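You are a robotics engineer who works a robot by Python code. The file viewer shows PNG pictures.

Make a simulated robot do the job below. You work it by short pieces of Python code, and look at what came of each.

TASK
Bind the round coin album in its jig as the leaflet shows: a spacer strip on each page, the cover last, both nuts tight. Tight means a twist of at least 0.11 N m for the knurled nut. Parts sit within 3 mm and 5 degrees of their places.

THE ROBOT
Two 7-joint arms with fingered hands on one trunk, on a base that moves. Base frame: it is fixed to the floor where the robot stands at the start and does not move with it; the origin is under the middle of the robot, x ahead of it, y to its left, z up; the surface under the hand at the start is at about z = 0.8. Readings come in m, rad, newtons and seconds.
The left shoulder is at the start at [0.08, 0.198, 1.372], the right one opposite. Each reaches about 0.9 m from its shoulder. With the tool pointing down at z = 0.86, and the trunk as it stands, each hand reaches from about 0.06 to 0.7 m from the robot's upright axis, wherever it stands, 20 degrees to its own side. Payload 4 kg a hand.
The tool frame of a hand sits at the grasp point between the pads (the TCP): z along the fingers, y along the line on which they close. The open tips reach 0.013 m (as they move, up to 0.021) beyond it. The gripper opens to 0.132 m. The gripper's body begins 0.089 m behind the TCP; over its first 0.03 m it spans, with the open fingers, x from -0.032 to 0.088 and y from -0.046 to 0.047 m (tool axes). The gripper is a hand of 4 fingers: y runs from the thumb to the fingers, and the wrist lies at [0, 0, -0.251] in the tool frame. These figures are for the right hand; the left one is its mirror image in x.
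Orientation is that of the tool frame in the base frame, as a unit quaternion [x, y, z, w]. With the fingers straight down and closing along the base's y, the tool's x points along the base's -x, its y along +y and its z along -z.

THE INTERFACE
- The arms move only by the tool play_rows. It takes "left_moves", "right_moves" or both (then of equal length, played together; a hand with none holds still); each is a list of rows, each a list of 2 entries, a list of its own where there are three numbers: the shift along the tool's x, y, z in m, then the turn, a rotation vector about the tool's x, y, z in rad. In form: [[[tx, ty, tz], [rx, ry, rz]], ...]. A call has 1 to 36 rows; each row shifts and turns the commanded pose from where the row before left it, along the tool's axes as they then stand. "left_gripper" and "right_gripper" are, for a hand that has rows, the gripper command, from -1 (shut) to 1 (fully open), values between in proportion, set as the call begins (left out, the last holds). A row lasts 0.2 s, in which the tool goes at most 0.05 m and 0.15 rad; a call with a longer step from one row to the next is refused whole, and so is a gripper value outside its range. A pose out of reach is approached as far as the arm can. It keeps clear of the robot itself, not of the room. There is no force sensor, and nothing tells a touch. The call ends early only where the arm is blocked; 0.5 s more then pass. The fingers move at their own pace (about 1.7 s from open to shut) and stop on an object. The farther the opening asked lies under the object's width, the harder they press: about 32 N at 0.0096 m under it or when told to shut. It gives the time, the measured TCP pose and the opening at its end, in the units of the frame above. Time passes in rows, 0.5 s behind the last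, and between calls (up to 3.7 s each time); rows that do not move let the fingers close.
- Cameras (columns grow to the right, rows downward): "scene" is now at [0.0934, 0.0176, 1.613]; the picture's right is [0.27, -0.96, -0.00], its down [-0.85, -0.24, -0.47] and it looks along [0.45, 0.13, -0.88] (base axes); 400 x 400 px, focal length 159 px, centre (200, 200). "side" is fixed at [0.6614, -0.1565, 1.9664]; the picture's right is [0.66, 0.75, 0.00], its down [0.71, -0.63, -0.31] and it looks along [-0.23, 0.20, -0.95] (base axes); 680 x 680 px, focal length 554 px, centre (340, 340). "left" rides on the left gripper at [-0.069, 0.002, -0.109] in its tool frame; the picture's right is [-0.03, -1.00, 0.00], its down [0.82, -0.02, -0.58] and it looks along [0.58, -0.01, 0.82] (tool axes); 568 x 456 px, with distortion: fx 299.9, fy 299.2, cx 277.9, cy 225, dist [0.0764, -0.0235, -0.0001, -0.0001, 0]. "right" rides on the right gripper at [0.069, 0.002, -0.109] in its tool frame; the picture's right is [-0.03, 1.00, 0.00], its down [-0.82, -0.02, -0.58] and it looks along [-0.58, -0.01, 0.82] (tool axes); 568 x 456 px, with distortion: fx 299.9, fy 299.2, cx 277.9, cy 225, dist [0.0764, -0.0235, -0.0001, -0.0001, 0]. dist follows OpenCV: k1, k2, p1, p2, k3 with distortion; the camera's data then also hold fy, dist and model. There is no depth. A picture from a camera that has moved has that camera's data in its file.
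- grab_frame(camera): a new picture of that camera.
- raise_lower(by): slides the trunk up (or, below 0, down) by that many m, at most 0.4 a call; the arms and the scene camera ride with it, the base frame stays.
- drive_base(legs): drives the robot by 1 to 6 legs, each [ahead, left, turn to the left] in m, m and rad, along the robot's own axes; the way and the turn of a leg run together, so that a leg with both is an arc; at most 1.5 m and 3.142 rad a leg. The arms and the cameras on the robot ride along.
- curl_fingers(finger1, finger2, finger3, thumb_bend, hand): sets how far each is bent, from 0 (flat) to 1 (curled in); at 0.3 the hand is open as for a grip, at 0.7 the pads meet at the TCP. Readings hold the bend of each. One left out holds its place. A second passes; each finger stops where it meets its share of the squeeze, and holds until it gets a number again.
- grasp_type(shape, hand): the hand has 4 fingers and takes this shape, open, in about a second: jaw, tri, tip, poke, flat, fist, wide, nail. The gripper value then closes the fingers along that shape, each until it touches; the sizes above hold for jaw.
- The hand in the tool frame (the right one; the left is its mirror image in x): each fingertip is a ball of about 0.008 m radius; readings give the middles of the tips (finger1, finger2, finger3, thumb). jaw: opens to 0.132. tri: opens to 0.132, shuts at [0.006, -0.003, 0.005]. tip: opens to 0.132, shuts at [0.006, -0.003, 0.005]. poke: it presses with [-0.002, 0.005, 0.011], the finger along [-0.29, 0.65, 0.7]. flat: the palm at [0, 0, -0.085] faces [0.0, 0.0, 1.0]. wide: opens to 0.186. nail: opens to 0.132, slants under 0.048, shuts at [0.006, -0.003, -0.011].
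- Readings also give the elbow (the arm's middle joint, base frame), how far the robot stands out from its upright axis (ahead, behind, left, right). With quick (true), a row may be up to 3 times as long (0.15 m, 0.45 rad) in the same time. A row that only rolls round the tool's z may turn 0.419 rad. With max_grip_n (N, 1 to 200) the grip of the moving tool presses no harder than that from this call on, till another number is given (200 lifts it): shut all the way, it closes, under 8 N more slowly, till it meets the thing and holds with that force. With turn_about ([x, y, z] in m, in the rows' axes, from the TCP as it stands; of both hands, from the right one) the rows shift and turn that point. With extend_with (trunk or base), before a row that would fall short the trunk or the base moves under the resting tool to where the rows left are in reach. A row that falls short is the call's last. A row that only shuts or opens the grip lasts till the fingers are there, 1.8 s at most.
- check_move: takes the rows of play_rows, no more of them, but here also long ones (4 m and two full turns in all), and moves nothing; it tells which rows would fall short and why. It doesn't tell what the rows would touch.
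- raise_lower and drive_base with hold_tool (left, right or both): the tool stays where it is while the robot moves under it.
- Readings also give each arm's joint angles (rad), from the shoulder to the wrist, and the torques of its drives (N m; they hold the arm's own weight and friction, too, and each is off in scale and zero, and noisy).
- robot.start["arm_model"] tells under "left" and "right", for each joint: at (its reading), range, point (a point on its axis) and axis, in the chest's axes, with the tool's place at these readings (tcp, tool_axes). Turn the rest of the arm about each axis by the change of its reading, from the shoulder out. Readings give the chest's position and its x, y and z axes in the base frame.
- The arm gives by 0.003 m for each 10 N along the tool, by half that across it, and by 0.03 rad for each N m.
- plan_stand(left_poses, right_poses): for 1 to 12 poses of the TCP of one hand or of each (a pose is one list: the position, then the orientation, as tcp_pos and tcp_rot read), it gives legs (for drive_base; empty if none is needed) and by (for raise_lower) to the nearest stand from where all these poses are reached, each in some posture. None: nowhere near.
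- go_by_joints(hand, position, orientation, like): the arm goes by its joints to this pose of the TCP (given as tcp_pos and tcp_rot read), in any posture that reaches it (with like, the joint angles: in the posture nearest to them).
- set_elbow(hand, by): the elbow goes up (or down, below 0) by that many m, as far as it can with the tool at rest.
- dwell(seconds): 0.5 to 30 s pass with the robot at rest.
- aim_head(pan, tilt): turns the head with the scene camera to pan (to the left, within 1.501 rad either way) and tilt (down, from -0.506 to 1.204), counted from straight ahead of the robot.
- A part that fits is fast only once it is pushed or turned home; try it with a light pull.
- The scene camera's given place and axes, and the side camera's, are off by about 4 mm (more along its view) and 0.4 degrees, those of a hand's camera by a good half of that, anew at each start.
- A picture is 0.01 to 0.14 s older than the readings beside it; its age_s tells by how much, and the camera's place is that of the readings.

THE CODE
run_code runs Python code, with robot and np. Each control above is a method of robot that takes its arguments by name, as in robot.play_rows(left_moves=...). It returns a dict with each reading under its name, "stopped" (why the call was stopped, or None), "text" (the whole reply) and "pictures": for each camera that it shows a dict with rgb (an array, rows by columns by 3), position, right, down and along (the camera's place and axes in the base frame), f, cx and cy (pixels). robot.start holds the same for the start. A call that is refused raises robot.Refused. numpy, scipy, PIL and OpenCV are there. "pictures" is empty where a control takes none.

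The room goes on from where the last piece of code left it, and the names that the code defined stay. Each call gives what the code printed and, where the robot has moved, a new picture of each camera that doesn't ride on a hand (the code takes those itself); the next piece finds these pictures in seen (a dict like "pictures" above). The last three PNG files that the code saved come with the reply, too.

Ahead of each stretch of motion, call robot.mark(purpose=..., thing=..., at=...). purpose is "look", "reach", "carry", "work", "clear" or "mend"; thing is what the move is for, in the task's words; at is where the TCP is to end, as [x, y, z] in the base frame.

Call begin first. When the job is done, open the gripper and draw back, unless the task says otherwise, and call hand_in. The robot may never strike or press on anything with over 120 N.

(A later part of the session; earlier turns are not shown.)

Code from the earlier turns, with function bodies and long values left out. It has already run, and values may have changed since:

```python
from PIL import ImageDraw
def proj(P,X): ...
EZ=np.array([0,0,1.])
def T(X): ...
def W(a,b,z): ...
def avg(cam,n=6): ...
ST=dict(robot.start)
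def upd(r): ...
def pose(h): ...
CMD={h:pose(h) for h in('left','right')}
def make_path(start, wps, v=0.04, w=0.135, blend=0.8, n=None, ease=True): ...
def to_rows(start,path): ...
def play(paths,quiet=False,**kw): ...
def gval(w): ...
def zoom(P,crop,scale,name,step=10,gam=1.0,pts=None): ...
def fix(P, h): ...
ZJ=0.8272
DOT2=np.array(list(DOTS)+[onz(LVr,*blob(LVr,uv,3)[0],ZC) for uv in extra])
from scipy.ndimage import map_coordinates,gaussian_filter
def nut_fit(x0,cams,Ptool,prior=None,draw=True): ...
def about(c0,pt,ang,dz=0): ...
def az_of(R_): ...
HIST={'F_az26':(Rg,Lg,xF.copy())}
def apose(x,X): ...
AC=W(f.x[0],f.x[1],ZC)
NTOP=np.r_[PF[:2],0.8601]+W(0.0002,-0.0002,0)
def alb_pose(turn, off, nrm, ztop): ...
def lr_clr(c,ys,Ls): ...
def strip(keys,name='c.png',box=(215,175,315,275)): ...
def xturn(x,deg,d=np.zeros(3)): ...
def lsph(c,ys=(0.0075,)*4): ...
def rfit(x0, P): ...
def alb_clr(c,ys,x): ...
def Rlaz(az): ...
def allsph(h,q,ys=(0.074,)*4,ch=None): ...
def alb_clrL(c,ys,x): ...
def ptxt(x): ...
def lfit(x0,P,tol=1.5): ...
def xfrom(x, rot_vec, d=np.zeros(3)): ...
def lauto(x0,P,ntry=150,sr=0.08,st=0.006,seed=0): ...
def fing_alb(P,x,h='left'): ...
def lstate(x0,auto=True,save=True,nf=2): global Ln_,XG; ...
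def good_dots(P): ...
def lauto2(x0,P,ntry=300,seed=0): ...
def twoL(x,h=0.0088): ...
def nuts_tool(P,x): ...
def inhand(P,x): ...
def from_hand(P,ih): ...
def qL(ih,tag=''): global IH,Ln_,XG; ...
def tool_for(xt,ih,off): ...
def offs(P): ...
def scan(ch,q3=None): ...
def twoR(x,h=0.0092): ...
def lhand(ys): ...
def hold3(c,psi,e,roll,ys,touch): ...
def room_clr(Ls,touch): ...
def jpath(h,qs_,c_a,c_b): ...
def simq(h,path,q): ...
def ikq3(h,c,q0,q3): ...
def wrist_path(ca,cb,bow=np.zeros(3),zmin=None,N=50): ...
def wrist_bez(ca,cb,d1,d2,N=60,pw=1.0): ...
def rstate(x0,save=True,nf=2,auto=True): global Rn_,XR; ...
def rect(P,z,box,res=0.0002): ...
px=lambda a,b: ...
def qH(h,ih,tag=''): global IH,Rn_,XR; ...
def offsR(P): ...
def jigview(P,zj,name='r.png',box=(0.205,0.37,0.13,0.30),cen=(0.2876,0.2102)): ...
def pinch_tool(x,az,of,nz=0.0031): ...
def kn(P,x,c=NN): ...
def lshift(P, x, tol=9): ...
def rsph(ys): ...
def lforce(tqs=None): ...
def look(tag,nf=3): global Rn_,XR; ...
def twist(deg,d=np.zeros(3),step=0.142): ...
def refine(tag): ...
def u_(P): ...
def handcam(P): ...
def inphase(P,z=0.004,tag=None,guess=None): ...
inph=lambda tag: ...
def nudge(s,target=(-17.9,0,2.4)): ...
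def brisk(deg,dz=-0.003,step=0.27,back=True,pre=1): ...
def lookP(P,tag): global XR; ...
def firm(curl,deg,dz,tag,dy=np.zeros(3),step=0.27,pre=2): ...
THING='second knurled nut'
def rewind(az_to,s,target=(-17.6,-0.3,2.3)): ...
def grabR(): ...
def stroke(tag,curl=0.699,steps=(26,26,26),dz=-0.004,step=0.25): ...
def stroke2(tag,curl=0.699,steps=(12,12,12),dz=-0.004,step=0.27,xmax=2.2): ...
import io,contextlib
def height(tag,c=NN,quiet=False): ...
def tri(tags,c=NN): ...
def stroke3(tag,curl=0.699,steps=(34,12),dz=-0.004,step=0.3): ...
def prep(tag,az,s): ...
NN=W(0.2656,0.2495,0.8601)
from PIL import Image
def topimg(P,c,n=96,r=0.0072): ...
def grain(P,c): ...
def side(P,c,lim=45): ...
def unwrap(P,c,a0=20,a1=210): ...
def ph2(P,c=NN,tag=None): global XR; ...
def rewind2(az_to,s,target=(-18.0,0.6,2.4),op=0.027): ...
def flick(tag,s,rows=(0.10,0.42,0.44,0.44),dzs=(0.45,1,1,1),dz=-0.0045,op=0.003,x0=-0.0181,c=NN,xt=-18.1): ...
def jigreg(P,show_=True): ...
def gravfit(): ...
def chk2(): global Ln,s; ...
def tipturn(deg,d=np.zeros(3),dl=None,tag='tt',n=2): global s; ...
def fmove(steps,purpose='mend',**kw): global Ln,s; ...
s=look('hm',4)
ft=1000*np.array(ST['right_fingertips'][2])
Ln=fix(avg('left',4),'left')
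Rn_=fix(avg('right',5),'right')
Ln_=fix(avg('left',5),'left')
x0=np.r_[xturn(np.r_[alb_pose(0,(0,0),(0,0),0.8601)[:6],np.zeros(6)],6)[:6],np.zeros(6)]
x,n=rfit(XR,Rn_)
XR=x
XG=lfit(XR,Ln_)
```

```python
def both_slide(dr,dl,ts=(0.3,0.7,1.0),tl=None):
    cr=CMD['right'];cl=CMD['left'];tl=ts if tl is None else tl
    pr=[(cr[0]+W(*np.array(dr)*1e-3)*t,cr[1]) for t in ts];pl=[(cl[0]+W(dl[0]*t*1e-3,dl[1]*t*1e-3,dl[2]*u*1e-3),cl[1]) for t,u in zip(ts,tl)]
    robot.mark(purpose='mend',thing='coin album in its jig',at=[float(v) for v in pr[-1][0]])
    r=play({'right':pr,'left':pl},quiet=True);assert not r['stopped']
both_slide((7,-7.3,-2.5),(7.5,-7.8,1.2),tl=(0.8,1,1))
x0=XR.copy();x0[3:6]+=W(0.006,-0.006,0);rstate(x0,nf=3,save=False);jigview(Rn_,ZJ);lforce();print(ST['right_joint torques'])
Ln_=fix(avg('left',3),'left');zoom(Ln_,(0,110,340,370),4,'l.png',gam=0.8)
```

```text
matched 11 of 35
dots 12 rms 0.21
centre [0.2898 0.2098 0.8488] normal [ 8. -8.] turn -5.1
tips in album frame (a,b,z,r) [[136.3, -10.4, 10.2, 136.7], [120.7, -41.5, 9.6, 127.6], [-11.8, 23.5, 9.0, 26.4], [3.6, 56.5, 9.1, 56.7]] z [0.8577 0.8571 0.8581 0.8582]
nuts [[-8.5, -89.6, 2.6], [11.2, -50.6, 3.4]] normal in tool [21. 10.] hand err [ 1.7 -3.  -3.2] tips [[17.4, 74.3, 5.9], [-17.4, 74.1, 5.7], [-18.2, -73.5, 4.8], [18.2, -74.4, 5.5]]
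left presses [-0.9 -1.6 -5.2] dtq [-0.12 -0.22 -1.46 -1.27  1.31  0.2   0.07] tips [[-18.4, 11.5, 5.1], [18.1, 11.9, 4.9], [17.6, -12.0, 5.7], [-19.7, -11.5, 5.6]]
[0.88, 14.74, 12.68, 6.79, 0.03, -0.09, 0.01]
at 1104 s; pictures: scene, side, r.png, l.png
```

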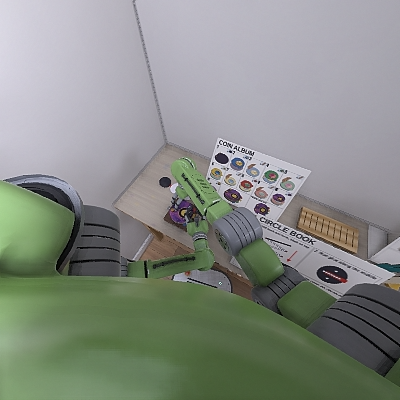

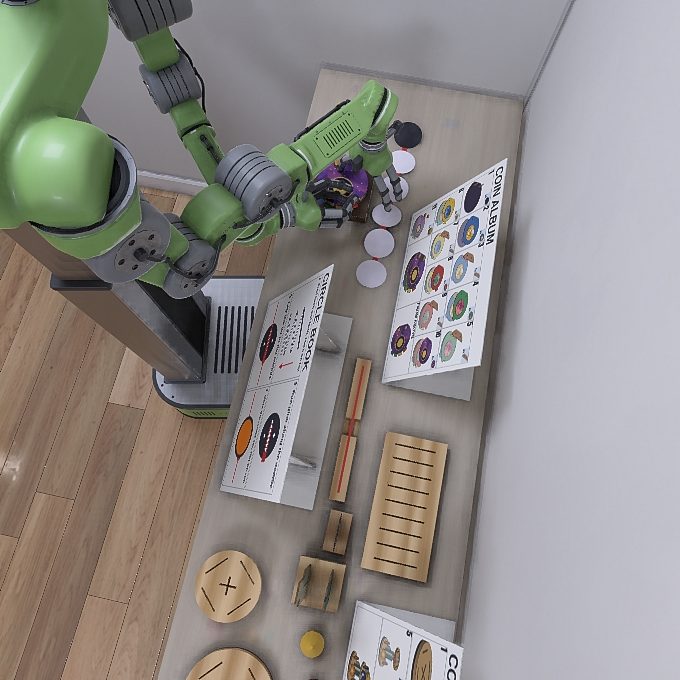

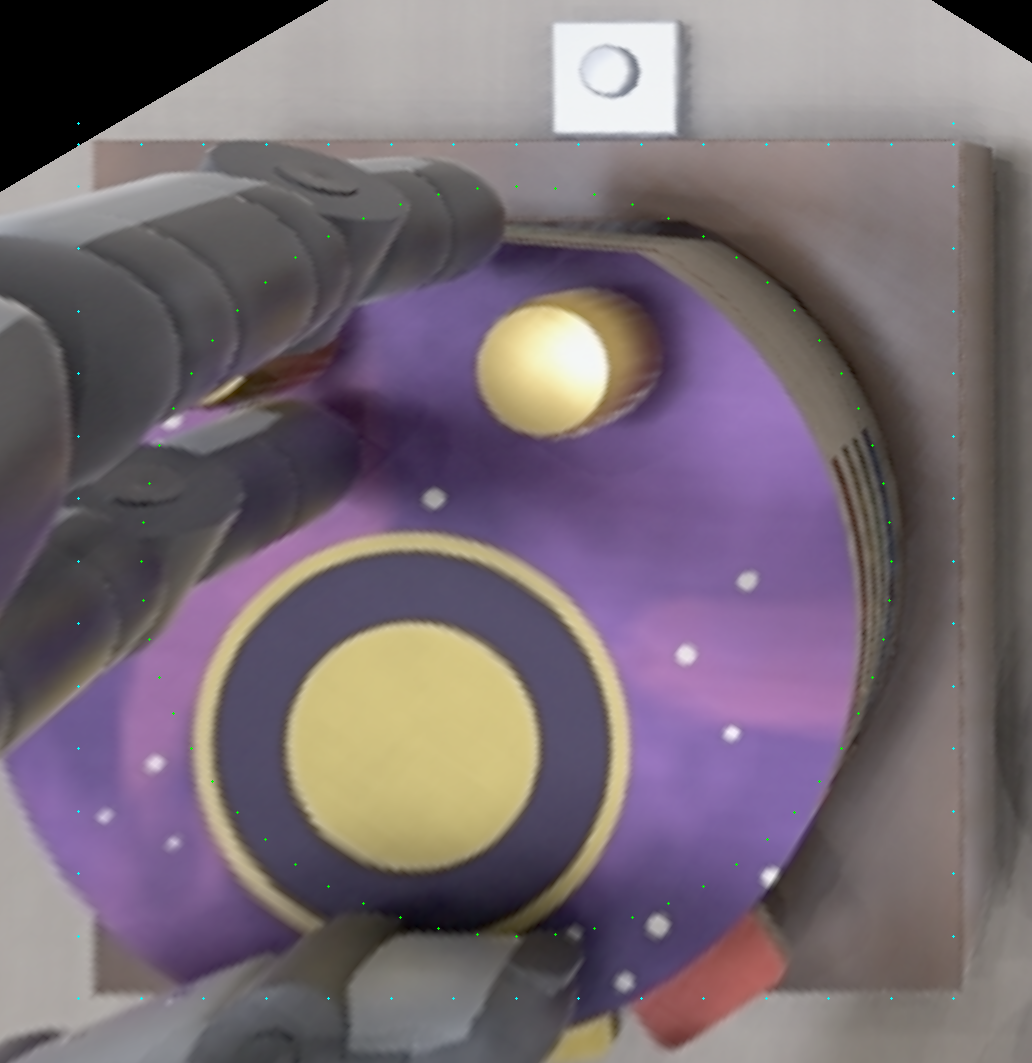

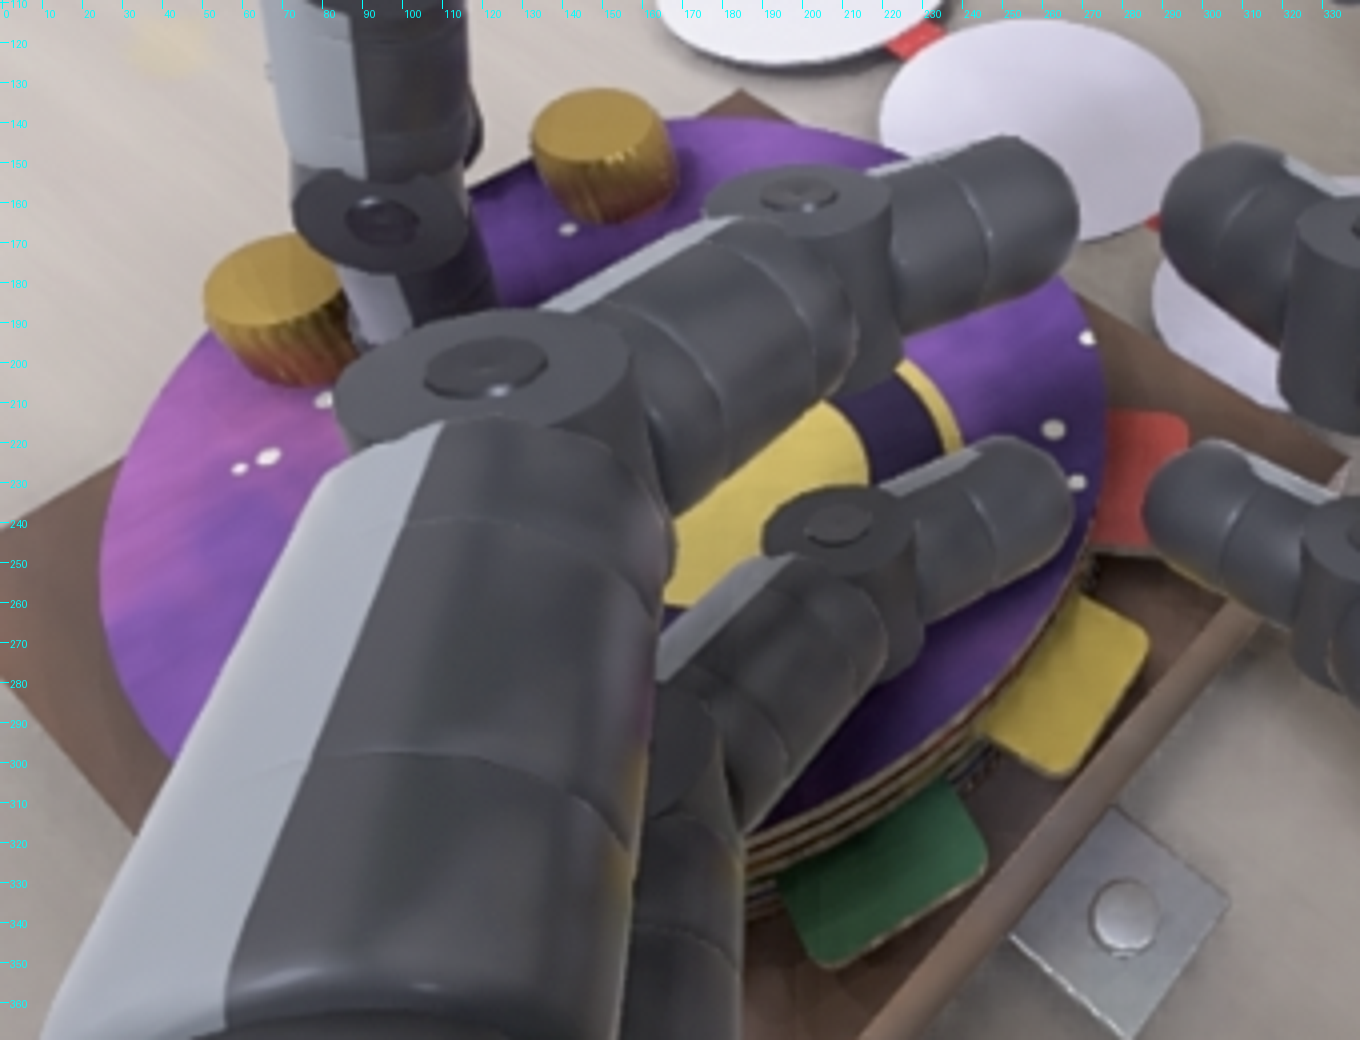

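```python
keys=['F_az26','F_end2','F_end3','F_4c','N_1b','N_3b','N_4b','t2','o9','bo','z0','eo','fo','g2','go','hp','ho','tt0','tt2','hm']
ims=[]
for k in keys:
    P=HIST[k][0];az=az_of(P['toolR']);X=AC+W(0.028,0.050,-0.010) if az<60 else AC+W(-0.0,0.052,-0.010);u,v=proj(P,X)
    uu,vv=np.meshgrid(u+np.arange(-45,45,1/4),v+np.arange(-28,28,1/4))
    A=np.stack([map_coordinates(P['rgb'][...,c].astype(float),[vv,uu],order=3) for c in range(3)],-1)
    A=np.clip(255*(np.clip(A,0,None)/150)**0.75,0,255).astype(np.uint8);im=Image.fromarray(A);ImageDraw.Draw(im).text((3,3),k+' %.0f'%az,fill='white');ims.append(np.array(im))
Image.fromarray(np.vstack([np.hstack(ims[i*4:i*4+4]) for i in range(5)])).save('z.png')
for k in ['p7','t8','p9','t9','ap','a0','bp','b0','b1','b2','cp','c0','hp']:
    P=HIST[k][0];print(k,np.round(1000*(NN-P['toolp'])@P['toolR'],1))
```

```text
p7 [-18.9  -0.8   8.8]
t8 [-18.4   0.1   2.9]
p9 [-16.2  -0.7   5.1]
t9 [-18.9   0.2   3.4]
ap [-18.9  -0.5   7.5]
a0 [-24.6   0.4   3.3]
bp [-17.    0.4   4.9]
b0 [-16.5  -0.1   2.2]
b1 [-16.6  -0.1   2.9]
b2 [-16.5   0.2   3.2]
cp [-17.5  -0.1   7.5]
c0 [-24.3   0.3   3. ]
hp [-17.7   2.9   0.9]
at 1104 s; pictures: z.png
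```

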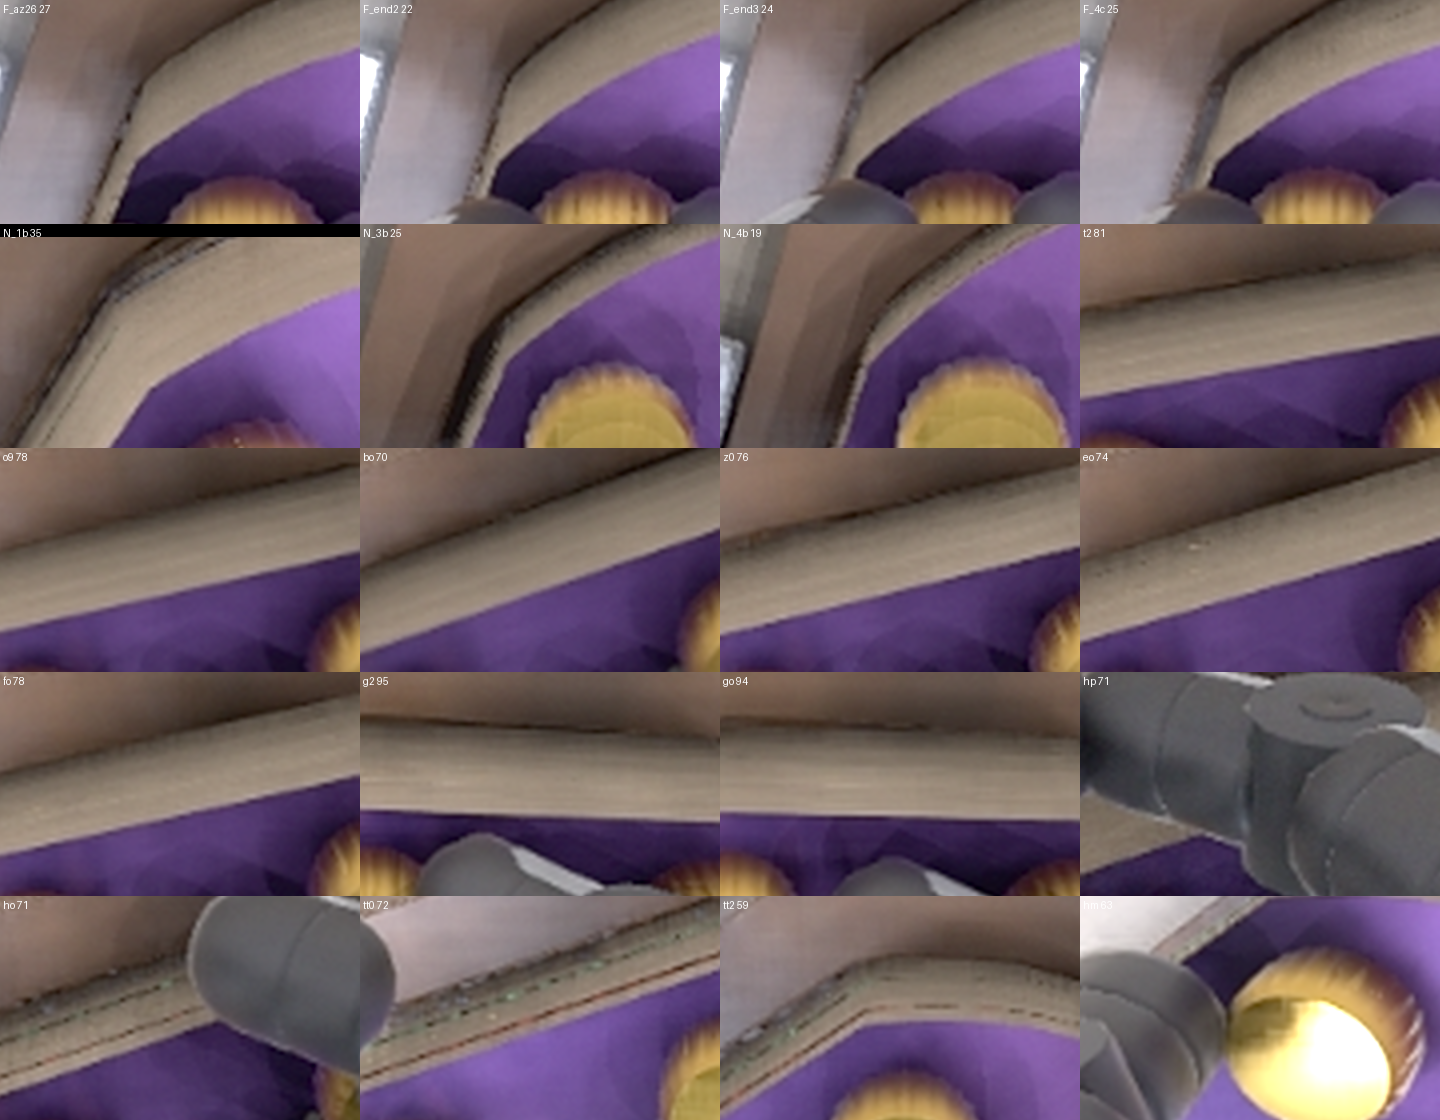

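```python
XSE=alb_pose(0,(0.5,-0.5),(1,4),0.8601)
of=(W(0.0015,-0.0015,-0.0022),np.eye(3))
cr=CMD['right'];cl=CMD['left']
# hover pose from the last good pinch pose of the same turn
hv=pinch_tool(np.r_[XSE[:6],np.zeros(6)],104,of,nz=0.0024);hv=(hv[0]+EZ*0.016-W(0.0004,-0.0004,-0.0012),hv[1])
pr=make_path(cr,[(cr[0]+EZ*0.019,cr[1],0.010),(hv[0],hv[1],0.018)],w=0.14,blend=0.5);print(len(pr),T(hv[0]))
pl=[(cl[0]+W(0.0050,-0.0003,0)*t,cl[1]) for t in(0.0,0.45,0.85,1.0)]
Ls=lsph(pose('left'),(0.012,)*4);ys=np.clip(0.074-0.039*0.2*np.arange(len(pr)),0.0215,1)
print([lr_clr(c,(y,)*4,Ls)[0] for c,y in zip(pr,ys)],[float(alb_clr(c,(y,)*4,XR)) for c,y in zip(pr,ys)])
print(robot.check_move(right_moves=to_rows(cr,pr))['text'][:80])
```

```text
10 [0.2599 0.2683 0.8819]
[0.046, 0.045, 0.043, 0.043, 0.04, 0.04, 0.048, 0.057, 0.064, 0.067] [0.7, 8.7, 12.7, 16.7, 12.1, 10.5, 11.3, 10.3, 10.4, 9.0]
every row is in reach
right fingertips at the last pose, as now bent (base frame
at 1108 s; pictures: scene, side
```

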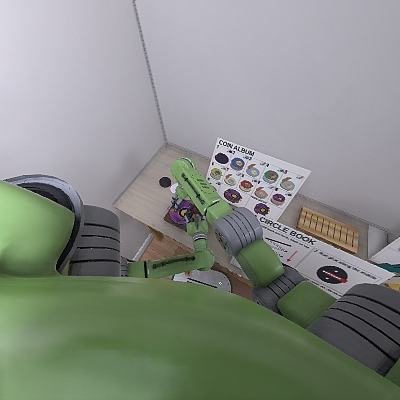

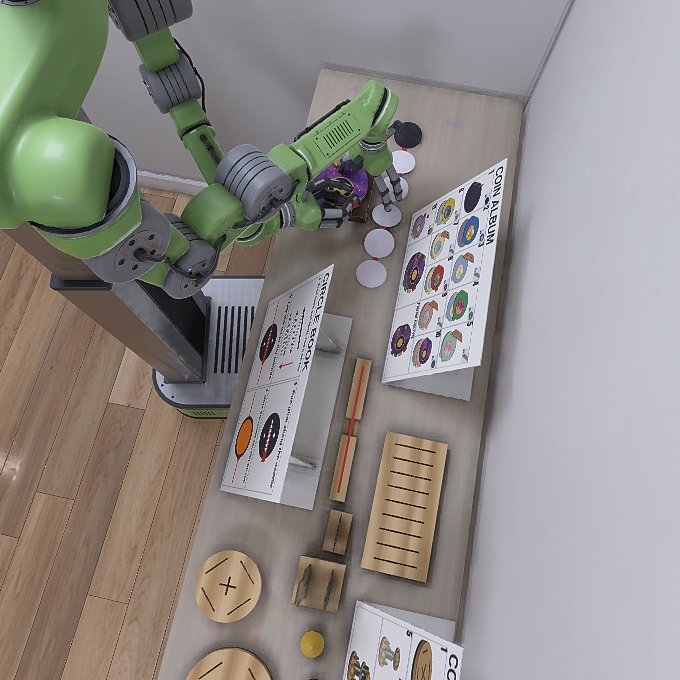

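```python
robot.mark(purpose='mend',thing='coin album in its jig',at=[float(v) for v in pl[-1][0]])
r=play({'right':pr[:3],'left':pl[1:]},quiet=True);assert not r['stopped']
robot.mark(purpose='reach',thing=THING,at=[float(v) for v in (hv[0]-EZ*0.016)])
r=play({'right':pr[3:]},quiet=True,right_gripper=gval(0.025));assert not r['stopped']
XR=np.r_[XSE[:6],np.zeros(6)]
s=look('i_h',5);ph2(Rn_,tag='i_h');ph2(Rn_,NTOP,tag='i_hF');lforce();jigview(Rn_,ZJ)
Ln_=fix(avg('left',3),'left');zoom(Ln_,(0,110,340,370),4,'l.png',gam=0.8)
```

```text
== i_h t 1111.1 dots 10 az 105.2 nut [-16.4   2.1  20.1] turn -2.0 normal [-1.  7.] centre [ 1.4  0.4 -1. ] | knurl album 12.1 hand 11.8 (0.028)
   tq [ 1.68 14.49 12.74  6.85  0.14 -0.03  0.02] err [ 0.8 -2.8 -2.6] tips [[-18.6, 23.1, 6.5], [-17.6, -22.3, 5.5]] left J5 0.18
  i_h az 105.2 nut [-16.4   2.1  20.1] turn -2.0 n [-1.  8.] | album 12.0 hand 11.8 amp 0.034 shift 0.31 [ 0.14 -0.03  0.02] [[-18.6, 23.1, 6.5], [-17.6, -22.3, 5.5]]
 i_hF az 105.2 nut [-27.5  44.3  20.5] turn -2.0 n [-1.  8.] | album 3.6 hand 3.4 amp 0.111 shift 0.50 [ 0.14 -0.03  0.02] [[-18.6, 23.1, 6.5], [-17.6, -22.3, 5.5]]
left presses [-1.7 -2.  -4.2] dtq [-0.26  0.1  -1.16 -1.1   1.17  0.21  0.06] tips [[-18.4, 11.5, 5.1], [18.1, 11.9, 4.9], [17.6, -12.0, 5.7], [-19.7, -11.5, 5.6]]
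at 1114 s; pictures: scene, side, r.png, l.png
```

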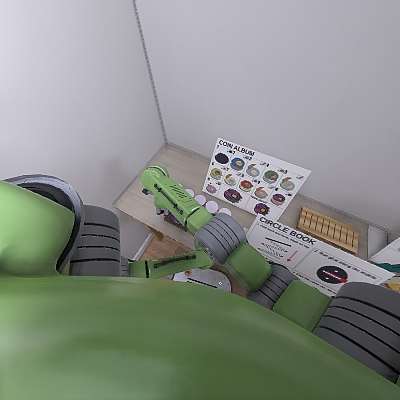

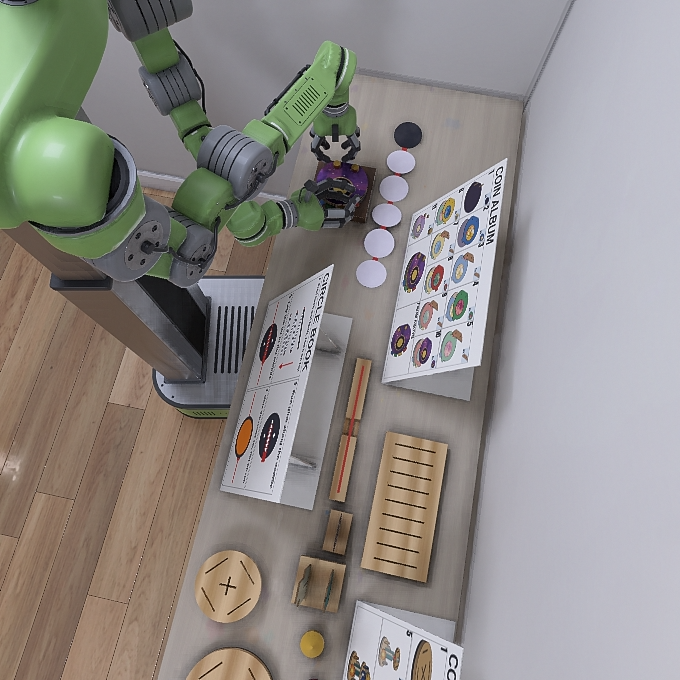

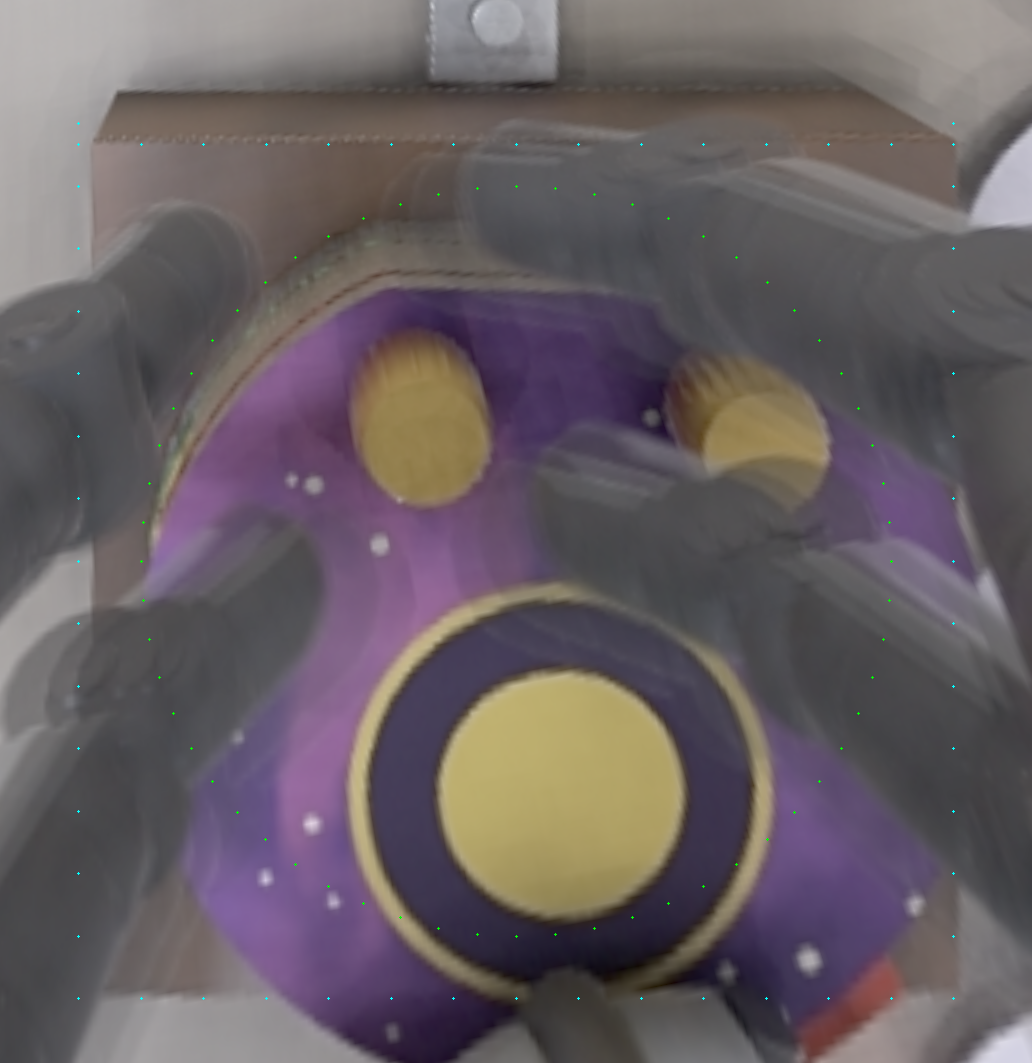

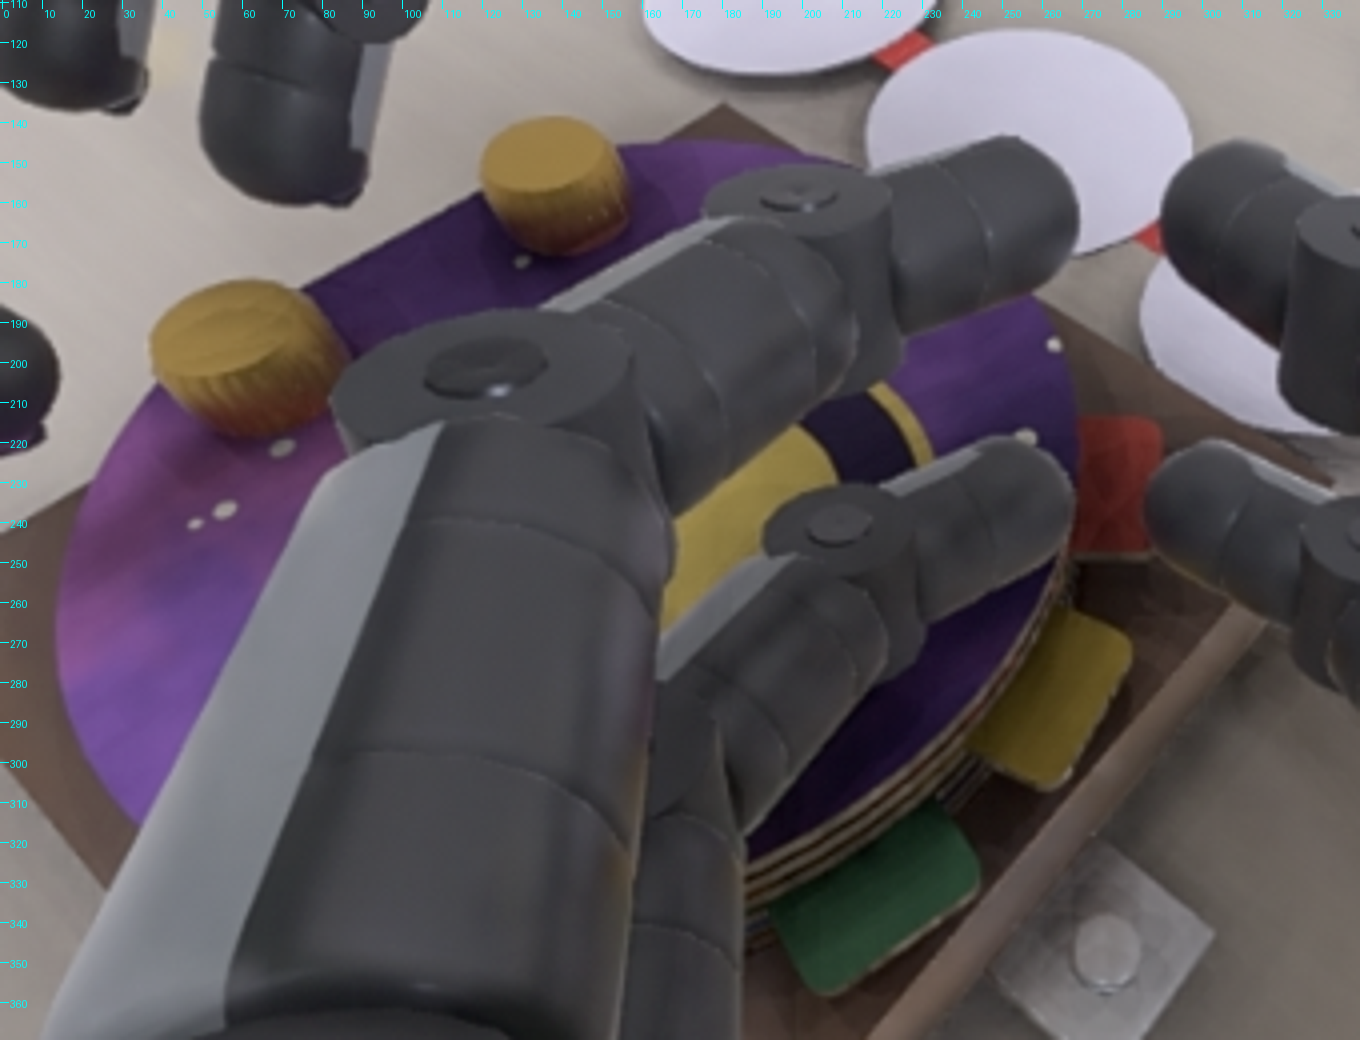

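```python
s=look('i_h',8);ph2(Rn_,tag='i_h');ph2(Rn_,NTOP,tag='i_hF')
a=height('i_h',NN);b=height('i_h',NTOP);print('near %.2f (%.2f) far %.2f (%.2f)'%(1000*a[1],a[2],1000*b[1],b[2]))
zoom(Rn_,(190,150,400,290),7,'r.png',gam=0.7)
for k in ['tt0','tt1','tt2','hp','ho','h_']:
    P=HIST[k][0]
    with contextlib.redirect_stdout(io.StringIO()): x=nut_fit(np.r_[NTOP,0,0],[P],P,draw=False)
    u=x[:3]-P['position'];u/=np.linalg.norm(u);d=x[:3]-NTOP;d-=u*(d@u);a_,v,w=side(P,NTOP+d);cc=(w*v*np.exp(-1j*np.radians(24*a_))).sum()/w.sum()
    print(k,'far: view %.0f shift %.2f phase %.1f amp %.3f'%(a_[len(a_)//2],1000*np.linalg.norm(d),-np.degrees(np.angle(cc))/24%15,2*abs(cc)))
```

```text
== i_h t 1111.1 dots 10 az 105.3 nut [-16.3   2.1  20.2] turn -2.0 normal [0. 8.] centre [ 1.3  0.6 -1.1] | knurl album 12.4 hand 12.1 (0.035)
   tq [ 1.68 14.49 12.74  6.85  0.14 -0.03  0.02] err [ 0.8 -2.8 -2.6] tips [[-18.6, 23.1, 6.5], [-17.6, -22.3, 5.5]] left J5 0.18
  i_h az 105.3 nut [-16.3   2.1  20.2] turn -2.0 n [0. 8.] | album 12.0 hand 11.7 amp 0.038 shift 0.40 [ 0.14 -0.03  0.02] [[-18.6, 23.1, 6.5], [-17.6, -22.3, 5.5]]
 i_hF az 105.3 nut [-27.5  44.3  20.6] turn -2.0 n [0. 8.] | album 4.4 hand 4.2 amp 0.152 shift 0.48 [ 0.14 -0.03  0.02] [[-18.6, 23.1, 6.5], [-17.6, -22.3, 5.5]]
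near 860.81 (0.02) far 860.84 (-0.12)
tt0 far: view 73 shift 0.35 phase 10.9 amp 0.033
tt1 far: view 67 shift 0.26 phase 10.3 amp 0.041
tt2 far: view 56 shift 0.21 phase 11.0 amp 0.034
hp far: view 99 shift 0.00 phase 7.0 amp 0.004
ho far: view 97 shift 0.48 phase 14.6 amp 0.040
h_ far: view 158 shift 0.34 phase 7.9 amp 0.090
at 1119 s; pictures: r.png
```

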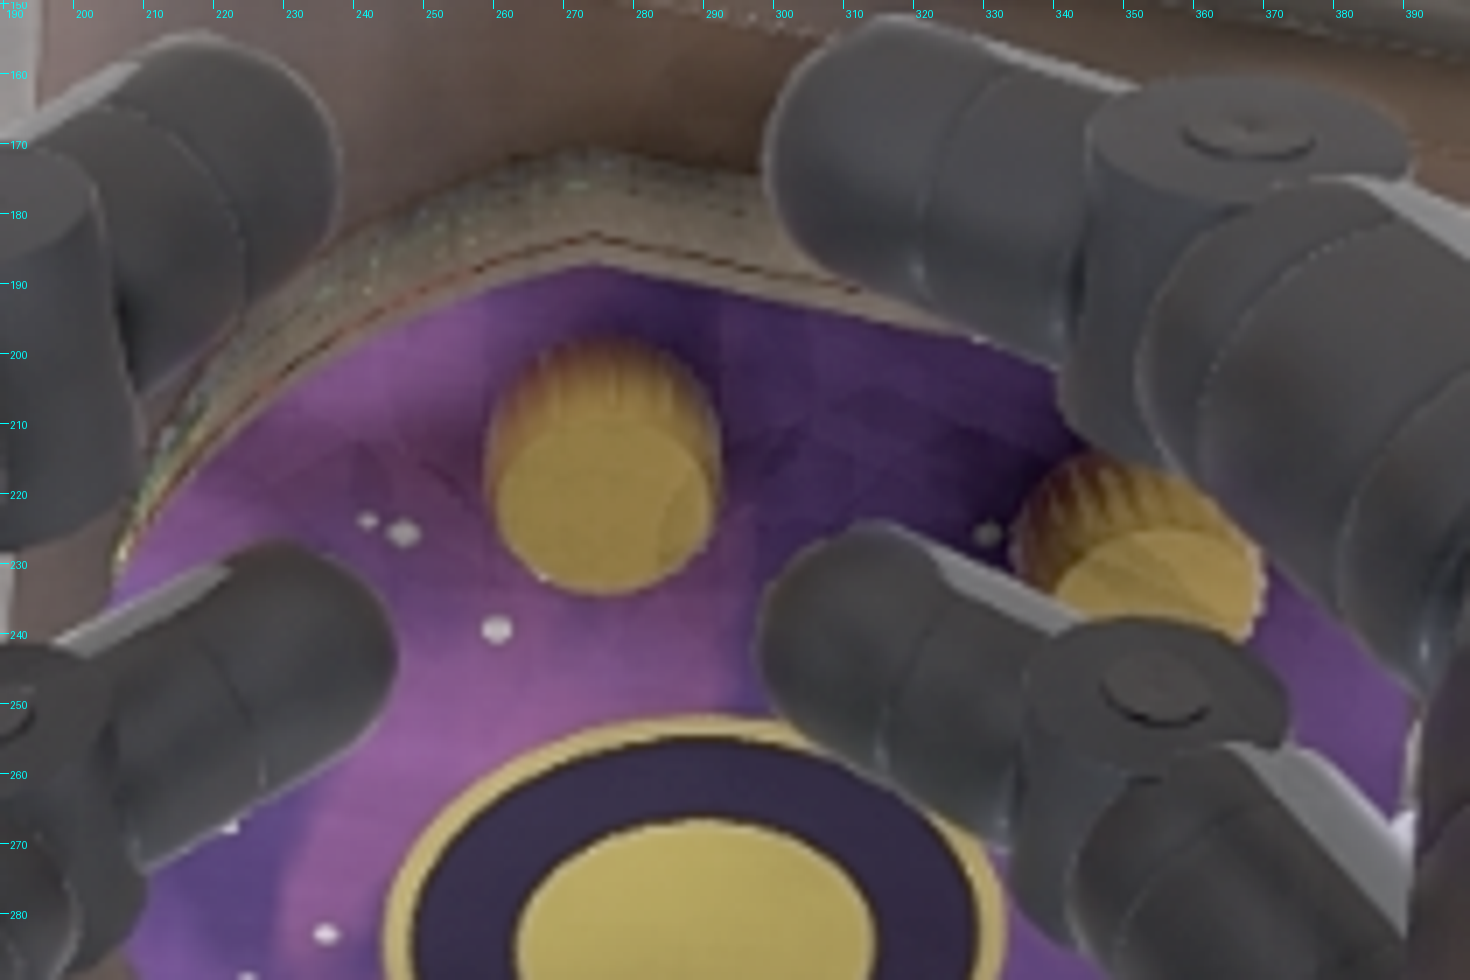

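```python
cl=CMD['left'];cr=CMD['right']
pl=[(cl[0]+W(*np.array(v)*1e-3),cl[1]) for v in((0,0,5),(-5,5,7.5),(-12,12.5,6),(-14.3,14.5,2),(-14.3,14.5,-1.4))]
dv=(s['nut']-np.array([-17.9,0.3,2.4]))*1e-3
pr=[(cr[0]+cr[1]@np.array([dv[0]*a,dv[1]*a,dv[2]*b]),cr[1]) for a,b in((0.4,0.1),(0.9,0.35),(1,0.65),(1,0.9),(1,1))]
robot.mark(purpose='reach',thing=THING,at=[float(v) for v in pr[-1][0]])
r=play({'right':pr,'left':pl},quiet=True);assert not r['stopped']
s=look('i_',4);ph2(Rn_,tag='i_');lforce()
```

```text
== i_ t 1120.4 dots 11 az 105.4 nut [-17.7   1.5   2. ] turn -2.3 normal [1. 5.] centre [ 0.5  1.2 -1.9] | knurl album 13.4 hand 13.0 (0.047)
   tq [ 1.2  15.07 12.12  6.4   0.01 -0.11 -0.03] err [ 0.8 -2.  -3.5] tips [[-18.4, 19.7, 5.0], [-17.8, -20.4, 4.5]] left J5 0.65
   i_ az 105.4 nut [-17.7   1.5   2. ] turn -2.3 n [1. 5.] | album 12.2 hand 11.8 amp 0.046 shift 0.27 [ 0.01 -0.11 -0.03] [[-18.4, 19.7, 5.0], [-17.8, -20.4, 4.5]]
left presses [-2.1 -1.3 -6.2] dtq [-0.38 -1.48 -2.47 -1.86  1.64  0.36 -0.01] tips [[-18.4, 11.5, 5.1], [18.1, 11.9, 4.9], [17.6, -12.0, 5.7], [-19.7, -11.5, 5.6]]
at 1121 s; pictures: scene, side
```

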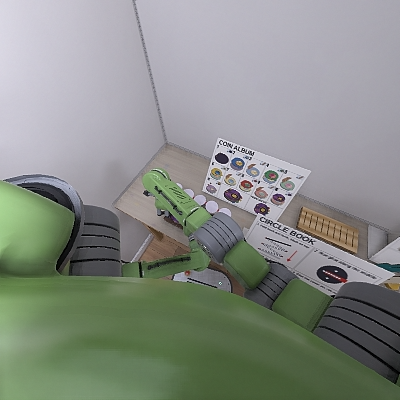

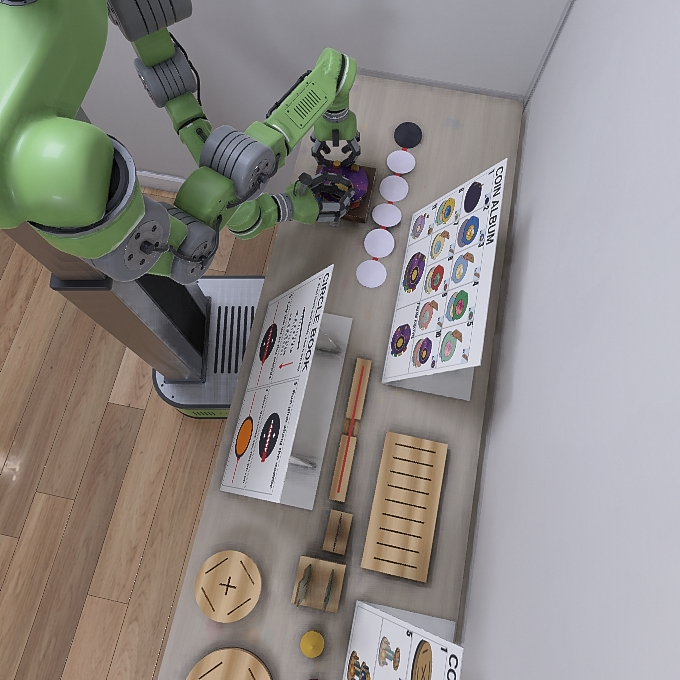

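```python
def probe(tag,curl=0.683,steps=(22,),dz=0.0,pre=0.0,step=0.2,c=NN,x0=-0.0179,op=0.635):
    global s
    robot.mark(purpose='work',thing=THING,at=[float(v) for v in CMD['right'][0]]);L=[]
    def snap(t): L.append((t,grabR(),list(ST['right_joint torques']),np.round(1000*np.array(ST['right_fingertips'])[1:3],1).tolist(),ST['time']))
    r=upd(robot.curl_fingers(finger2=curl,finger3=curl,hand='right'));snap(tag+'p');down=pre
    for k,deg in enumerate(steps):
        c0=CMD['right'];axc=c0[0]+c0[1]@np.array([x0,0,0.005]);n=int(np.ceil(np.radians(abs(deg))/step));z=dz if k==0 else 0;down+=z
        r=play({'right':[about(c0,axc,np.radians(deg)*(i+1)/n,z) for i in range(n)]},quiet=True,quick=step>0.15)
        if r['stopped']: break
        snap(tag+str(k));tq_=ST['right_joint torques']
        if np.hypot(tq_[4]-0.15,tq_[5])>1.3: print('side load, stopping');break
    r=upd(robot.curl_fingers(finger2=op,finger3=op,hand='right'))
    if down: c0=CMD['right'];r=play({'right':[(c0[0]-EZ*down,c0[1])]},quiet=True)
    for t,P,tq_,ft,tm in L:
        buf=io.StringIO()
        with contextlib.redirect_stdout(buf): ph2(P,c,tag=t)
        print(buf.getvalue().split(' shift')[0],tm,tq_,ft)
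    s=look(tag+'o',4) if c is NN else lookF(tag+'o',4)
    ph2(Rn_,c,tag=tag+'o')
probe('i')
```

```text
ip az 105.0 nut [-20.3   1.    3.5] turn -1.9 n [6. 3.] | album 13.2 hand 13.2 amp 0.047 1122.3 [2.62, 11.1, 9.04, 4.12, -0.28, -0.89, -0.05] [[-17.6, 14.9, 5.7], [-17.4, -14.3, 6.1]]
   i0 az 81.8 nut [-19.9  -0.6   3.7] turn -0.4 n [0. 4.] | album 12.7 hand 6.0 amp 0.065 1123.6 [2.07, 12.78, 9.62, 5.12, -0.31, -0.62, -0.03] [[-17.3, 14.0, 6.2], [-18.1, -15.7, 6.3]]
== io t 1125.2 dots 8 az 81.4 nut [-18.5  -1.    2.3] turn 0.1 normal [2. 3.] centre [-0.1  1.  -2.3] | knurl album 0.1 hand 8.8 (0.052)
   tq [ 1.28 14.41 11.2   6.04 -0.07  0.   -0.02] err [ 1.2 -2.2 -1.8] tips [[-18.6, 19.7, 4.5], [-17.6, -19.5, 4.6]] left J5 0.4
   io az 81.4 nut [-18.5  -1.    2.3] turn 0.1 n [2. 3.] | album 13.6 hand 7.2 amp 0.052 shift 0.23 [-0.07  0.   -0.02] [[-18.6, 19.7, 4.5], [-17.6, -19.5, 4.6]]
at 1127 s; pictures: scene, side
```

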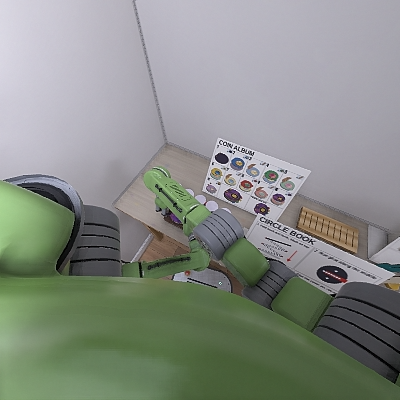

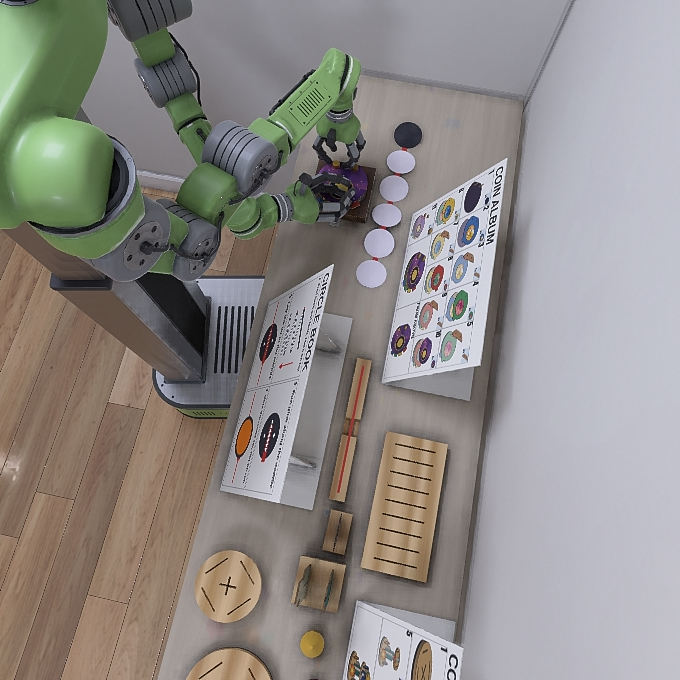

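```python
rewind(140,s,(-17.4,0.8,2.2));s=look('j_',4);ph2(Rn_,tag='j_')
```

```text
== j_ t 1128.8 dots 8 az 139.9 nut [-17.2  -0.7   3. ] turn -0.1 normal [-2.  7.] centre [-0.4  0.1 -1.8] | knurl album 10.8 hand 6.0 (0.025)
   tq [ 0.96 14.78 12.07  6.44  0.07 -0.04  0.03] err [ 2.7 -1.7 -2.7] tips [[-18.6, 19.7, 4.5], [-17.4, -20.0, 4.9]] left J5 0.66
   j_ az 139.8 nut [-17.2  -0.7   3. ] turn -0.1 n [-2.  7.] | album 10.8 hand 5.9 amp 0.035 shift 0.34 [ 0.07 -0.04  0.03] [[-18.6, 19.7, 4.5], [-17.4, -20.0, 4.9]]
at 1130 s; pictures: scene, side
```

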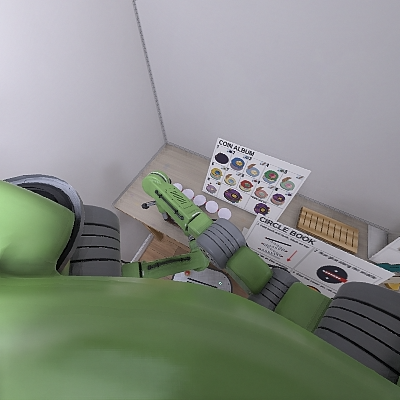

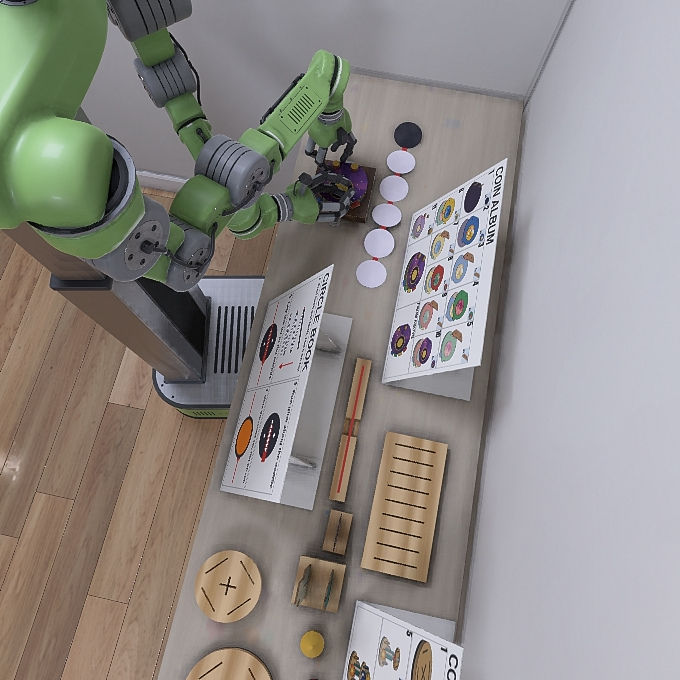

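```python
def hard(tag,curl=0.696,rows=(0.36,0.44,0.35),zt=0.8,dz=-0.002,xt=-17.6,c=NN,x0=-0.0181,op=0.635):
    global s
    c0=CMD['right'];d=np.array([s['nut'][0]-xt,s['nut'][1],s['nut'][2]-zt])*1e-3;c1=(c0[0]+c0[1]@d,c0[1]);axc=c1[0]+c1[1]@np.array([x0,0,0.005])
    pa=[about(c1,axc,a,dz*min(1,(i+1)/1.5)) for i,a in enumerate(np.cumsum(rows))]
    assert robot.check_move(right_moves=to_rows(c0,[c1]+pa))['text'].startswith('every')
    robot.mark(purpose='work',thing=THING,at=[float(v) for v in pa[-1][0]]);L=[]
    r=play({'right':[c1]},quiet=True)
    r=upd(robot.curl_fingers(finger2=curl,finger3=curl,hand='right'));A0=(ST['time'],list(ST['right_joint torques']),np.round(1000*np.array(ST['right_fingertips'])[1:3],1).tolist())
    if np.hypot(A0[1][4]-0.15,A0[1][5])<1.6:
        r=play({'right':pa},quiet=True,quick=True)
    else: print('side load at the pinch; no twist');dz=0
    A=(ST['time'],list(ST['right_joint torques']),np.round(1000*np.array(ST['right_fingertips'])[1:3],1).tolist(),r['stopped'],ST['left_joint torques'][4]);P=grabR()
    r=upd(robot.curl_fingers(finger2=op,finger3=op,hand='right'));ft=np.array(ST['right_fingertips'])
    if min(abs(ft[1,1]),abs(ft[2,1]))>0.017: c0=CMD['right'];r=play({'right':[(c0[0]+EZ*(0.002-dz),c0[1])]},quiet=True)
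    else: print('a finger did not open',ft)
    print('pinch',A0);print('end',A);buf=io.StringIO()
    with contextlib.redirect_stdout(buf): ph2(P,c,tag=tag+'e')
    print(buf.getvalue().split(' shift')[0]);s=look(tag+'o',5) if c is NN else lookF(tag+'o',5);ph2(Rn_,c,tag=tag+'o')
hard('j')
strip(['j_','je','jo'],box=(195,155,355,315))
```

```text
pinch (1135.7, [2.97, 8.77, 7.44, 3.37, -0.52, -0.7, -0.03], [[-17.4, 11.5, 5.8], [-18.0, -13.0, 5.8]])
end (1137.0, [1.86, 6.34, 5.44, 0.3, -0.34, -3.15, -0.11], [[-18.0, 11.5, 5.3], [-17.9, -12.7, 6.2]], None, 1.76)
   je az 71.7 nut [-26.6  -0.2   2.9] turn 2.2 n [6. 4.] | album 6.3 hand 9.6 amp 0.016
== jo t 1139.5 dots 6 az 70.5 nut [-21.3  -1.3   1.4] turn 3.2 normal [26. -1.] centre [ 1.7 -0.1 -2.6] | knurl album 12.8 hand 2.2 (0.044)
   tq [ 0.09 13.38 11.17  5.78  0.86 -0.1  -0.09] err [ 4.3 -2.7 -2.9] tips [[-18.1, 20.0, 5.3], [-18.1, -19.2, 4.3]] left J5 0.59
   jo az 70.5 nut [-21.3  -1.3   1.4] turn 3.3 n [25. -1.] | album 12.4 hand 1.9 amp 0.053 shift 0.03 [ 0.86 -0.1  -0.09] [[-18.1, 20.0, 5.3], [-18.1, -19.2, 4.3]]
at 1141 s; pictures: scene, side, c.png
```

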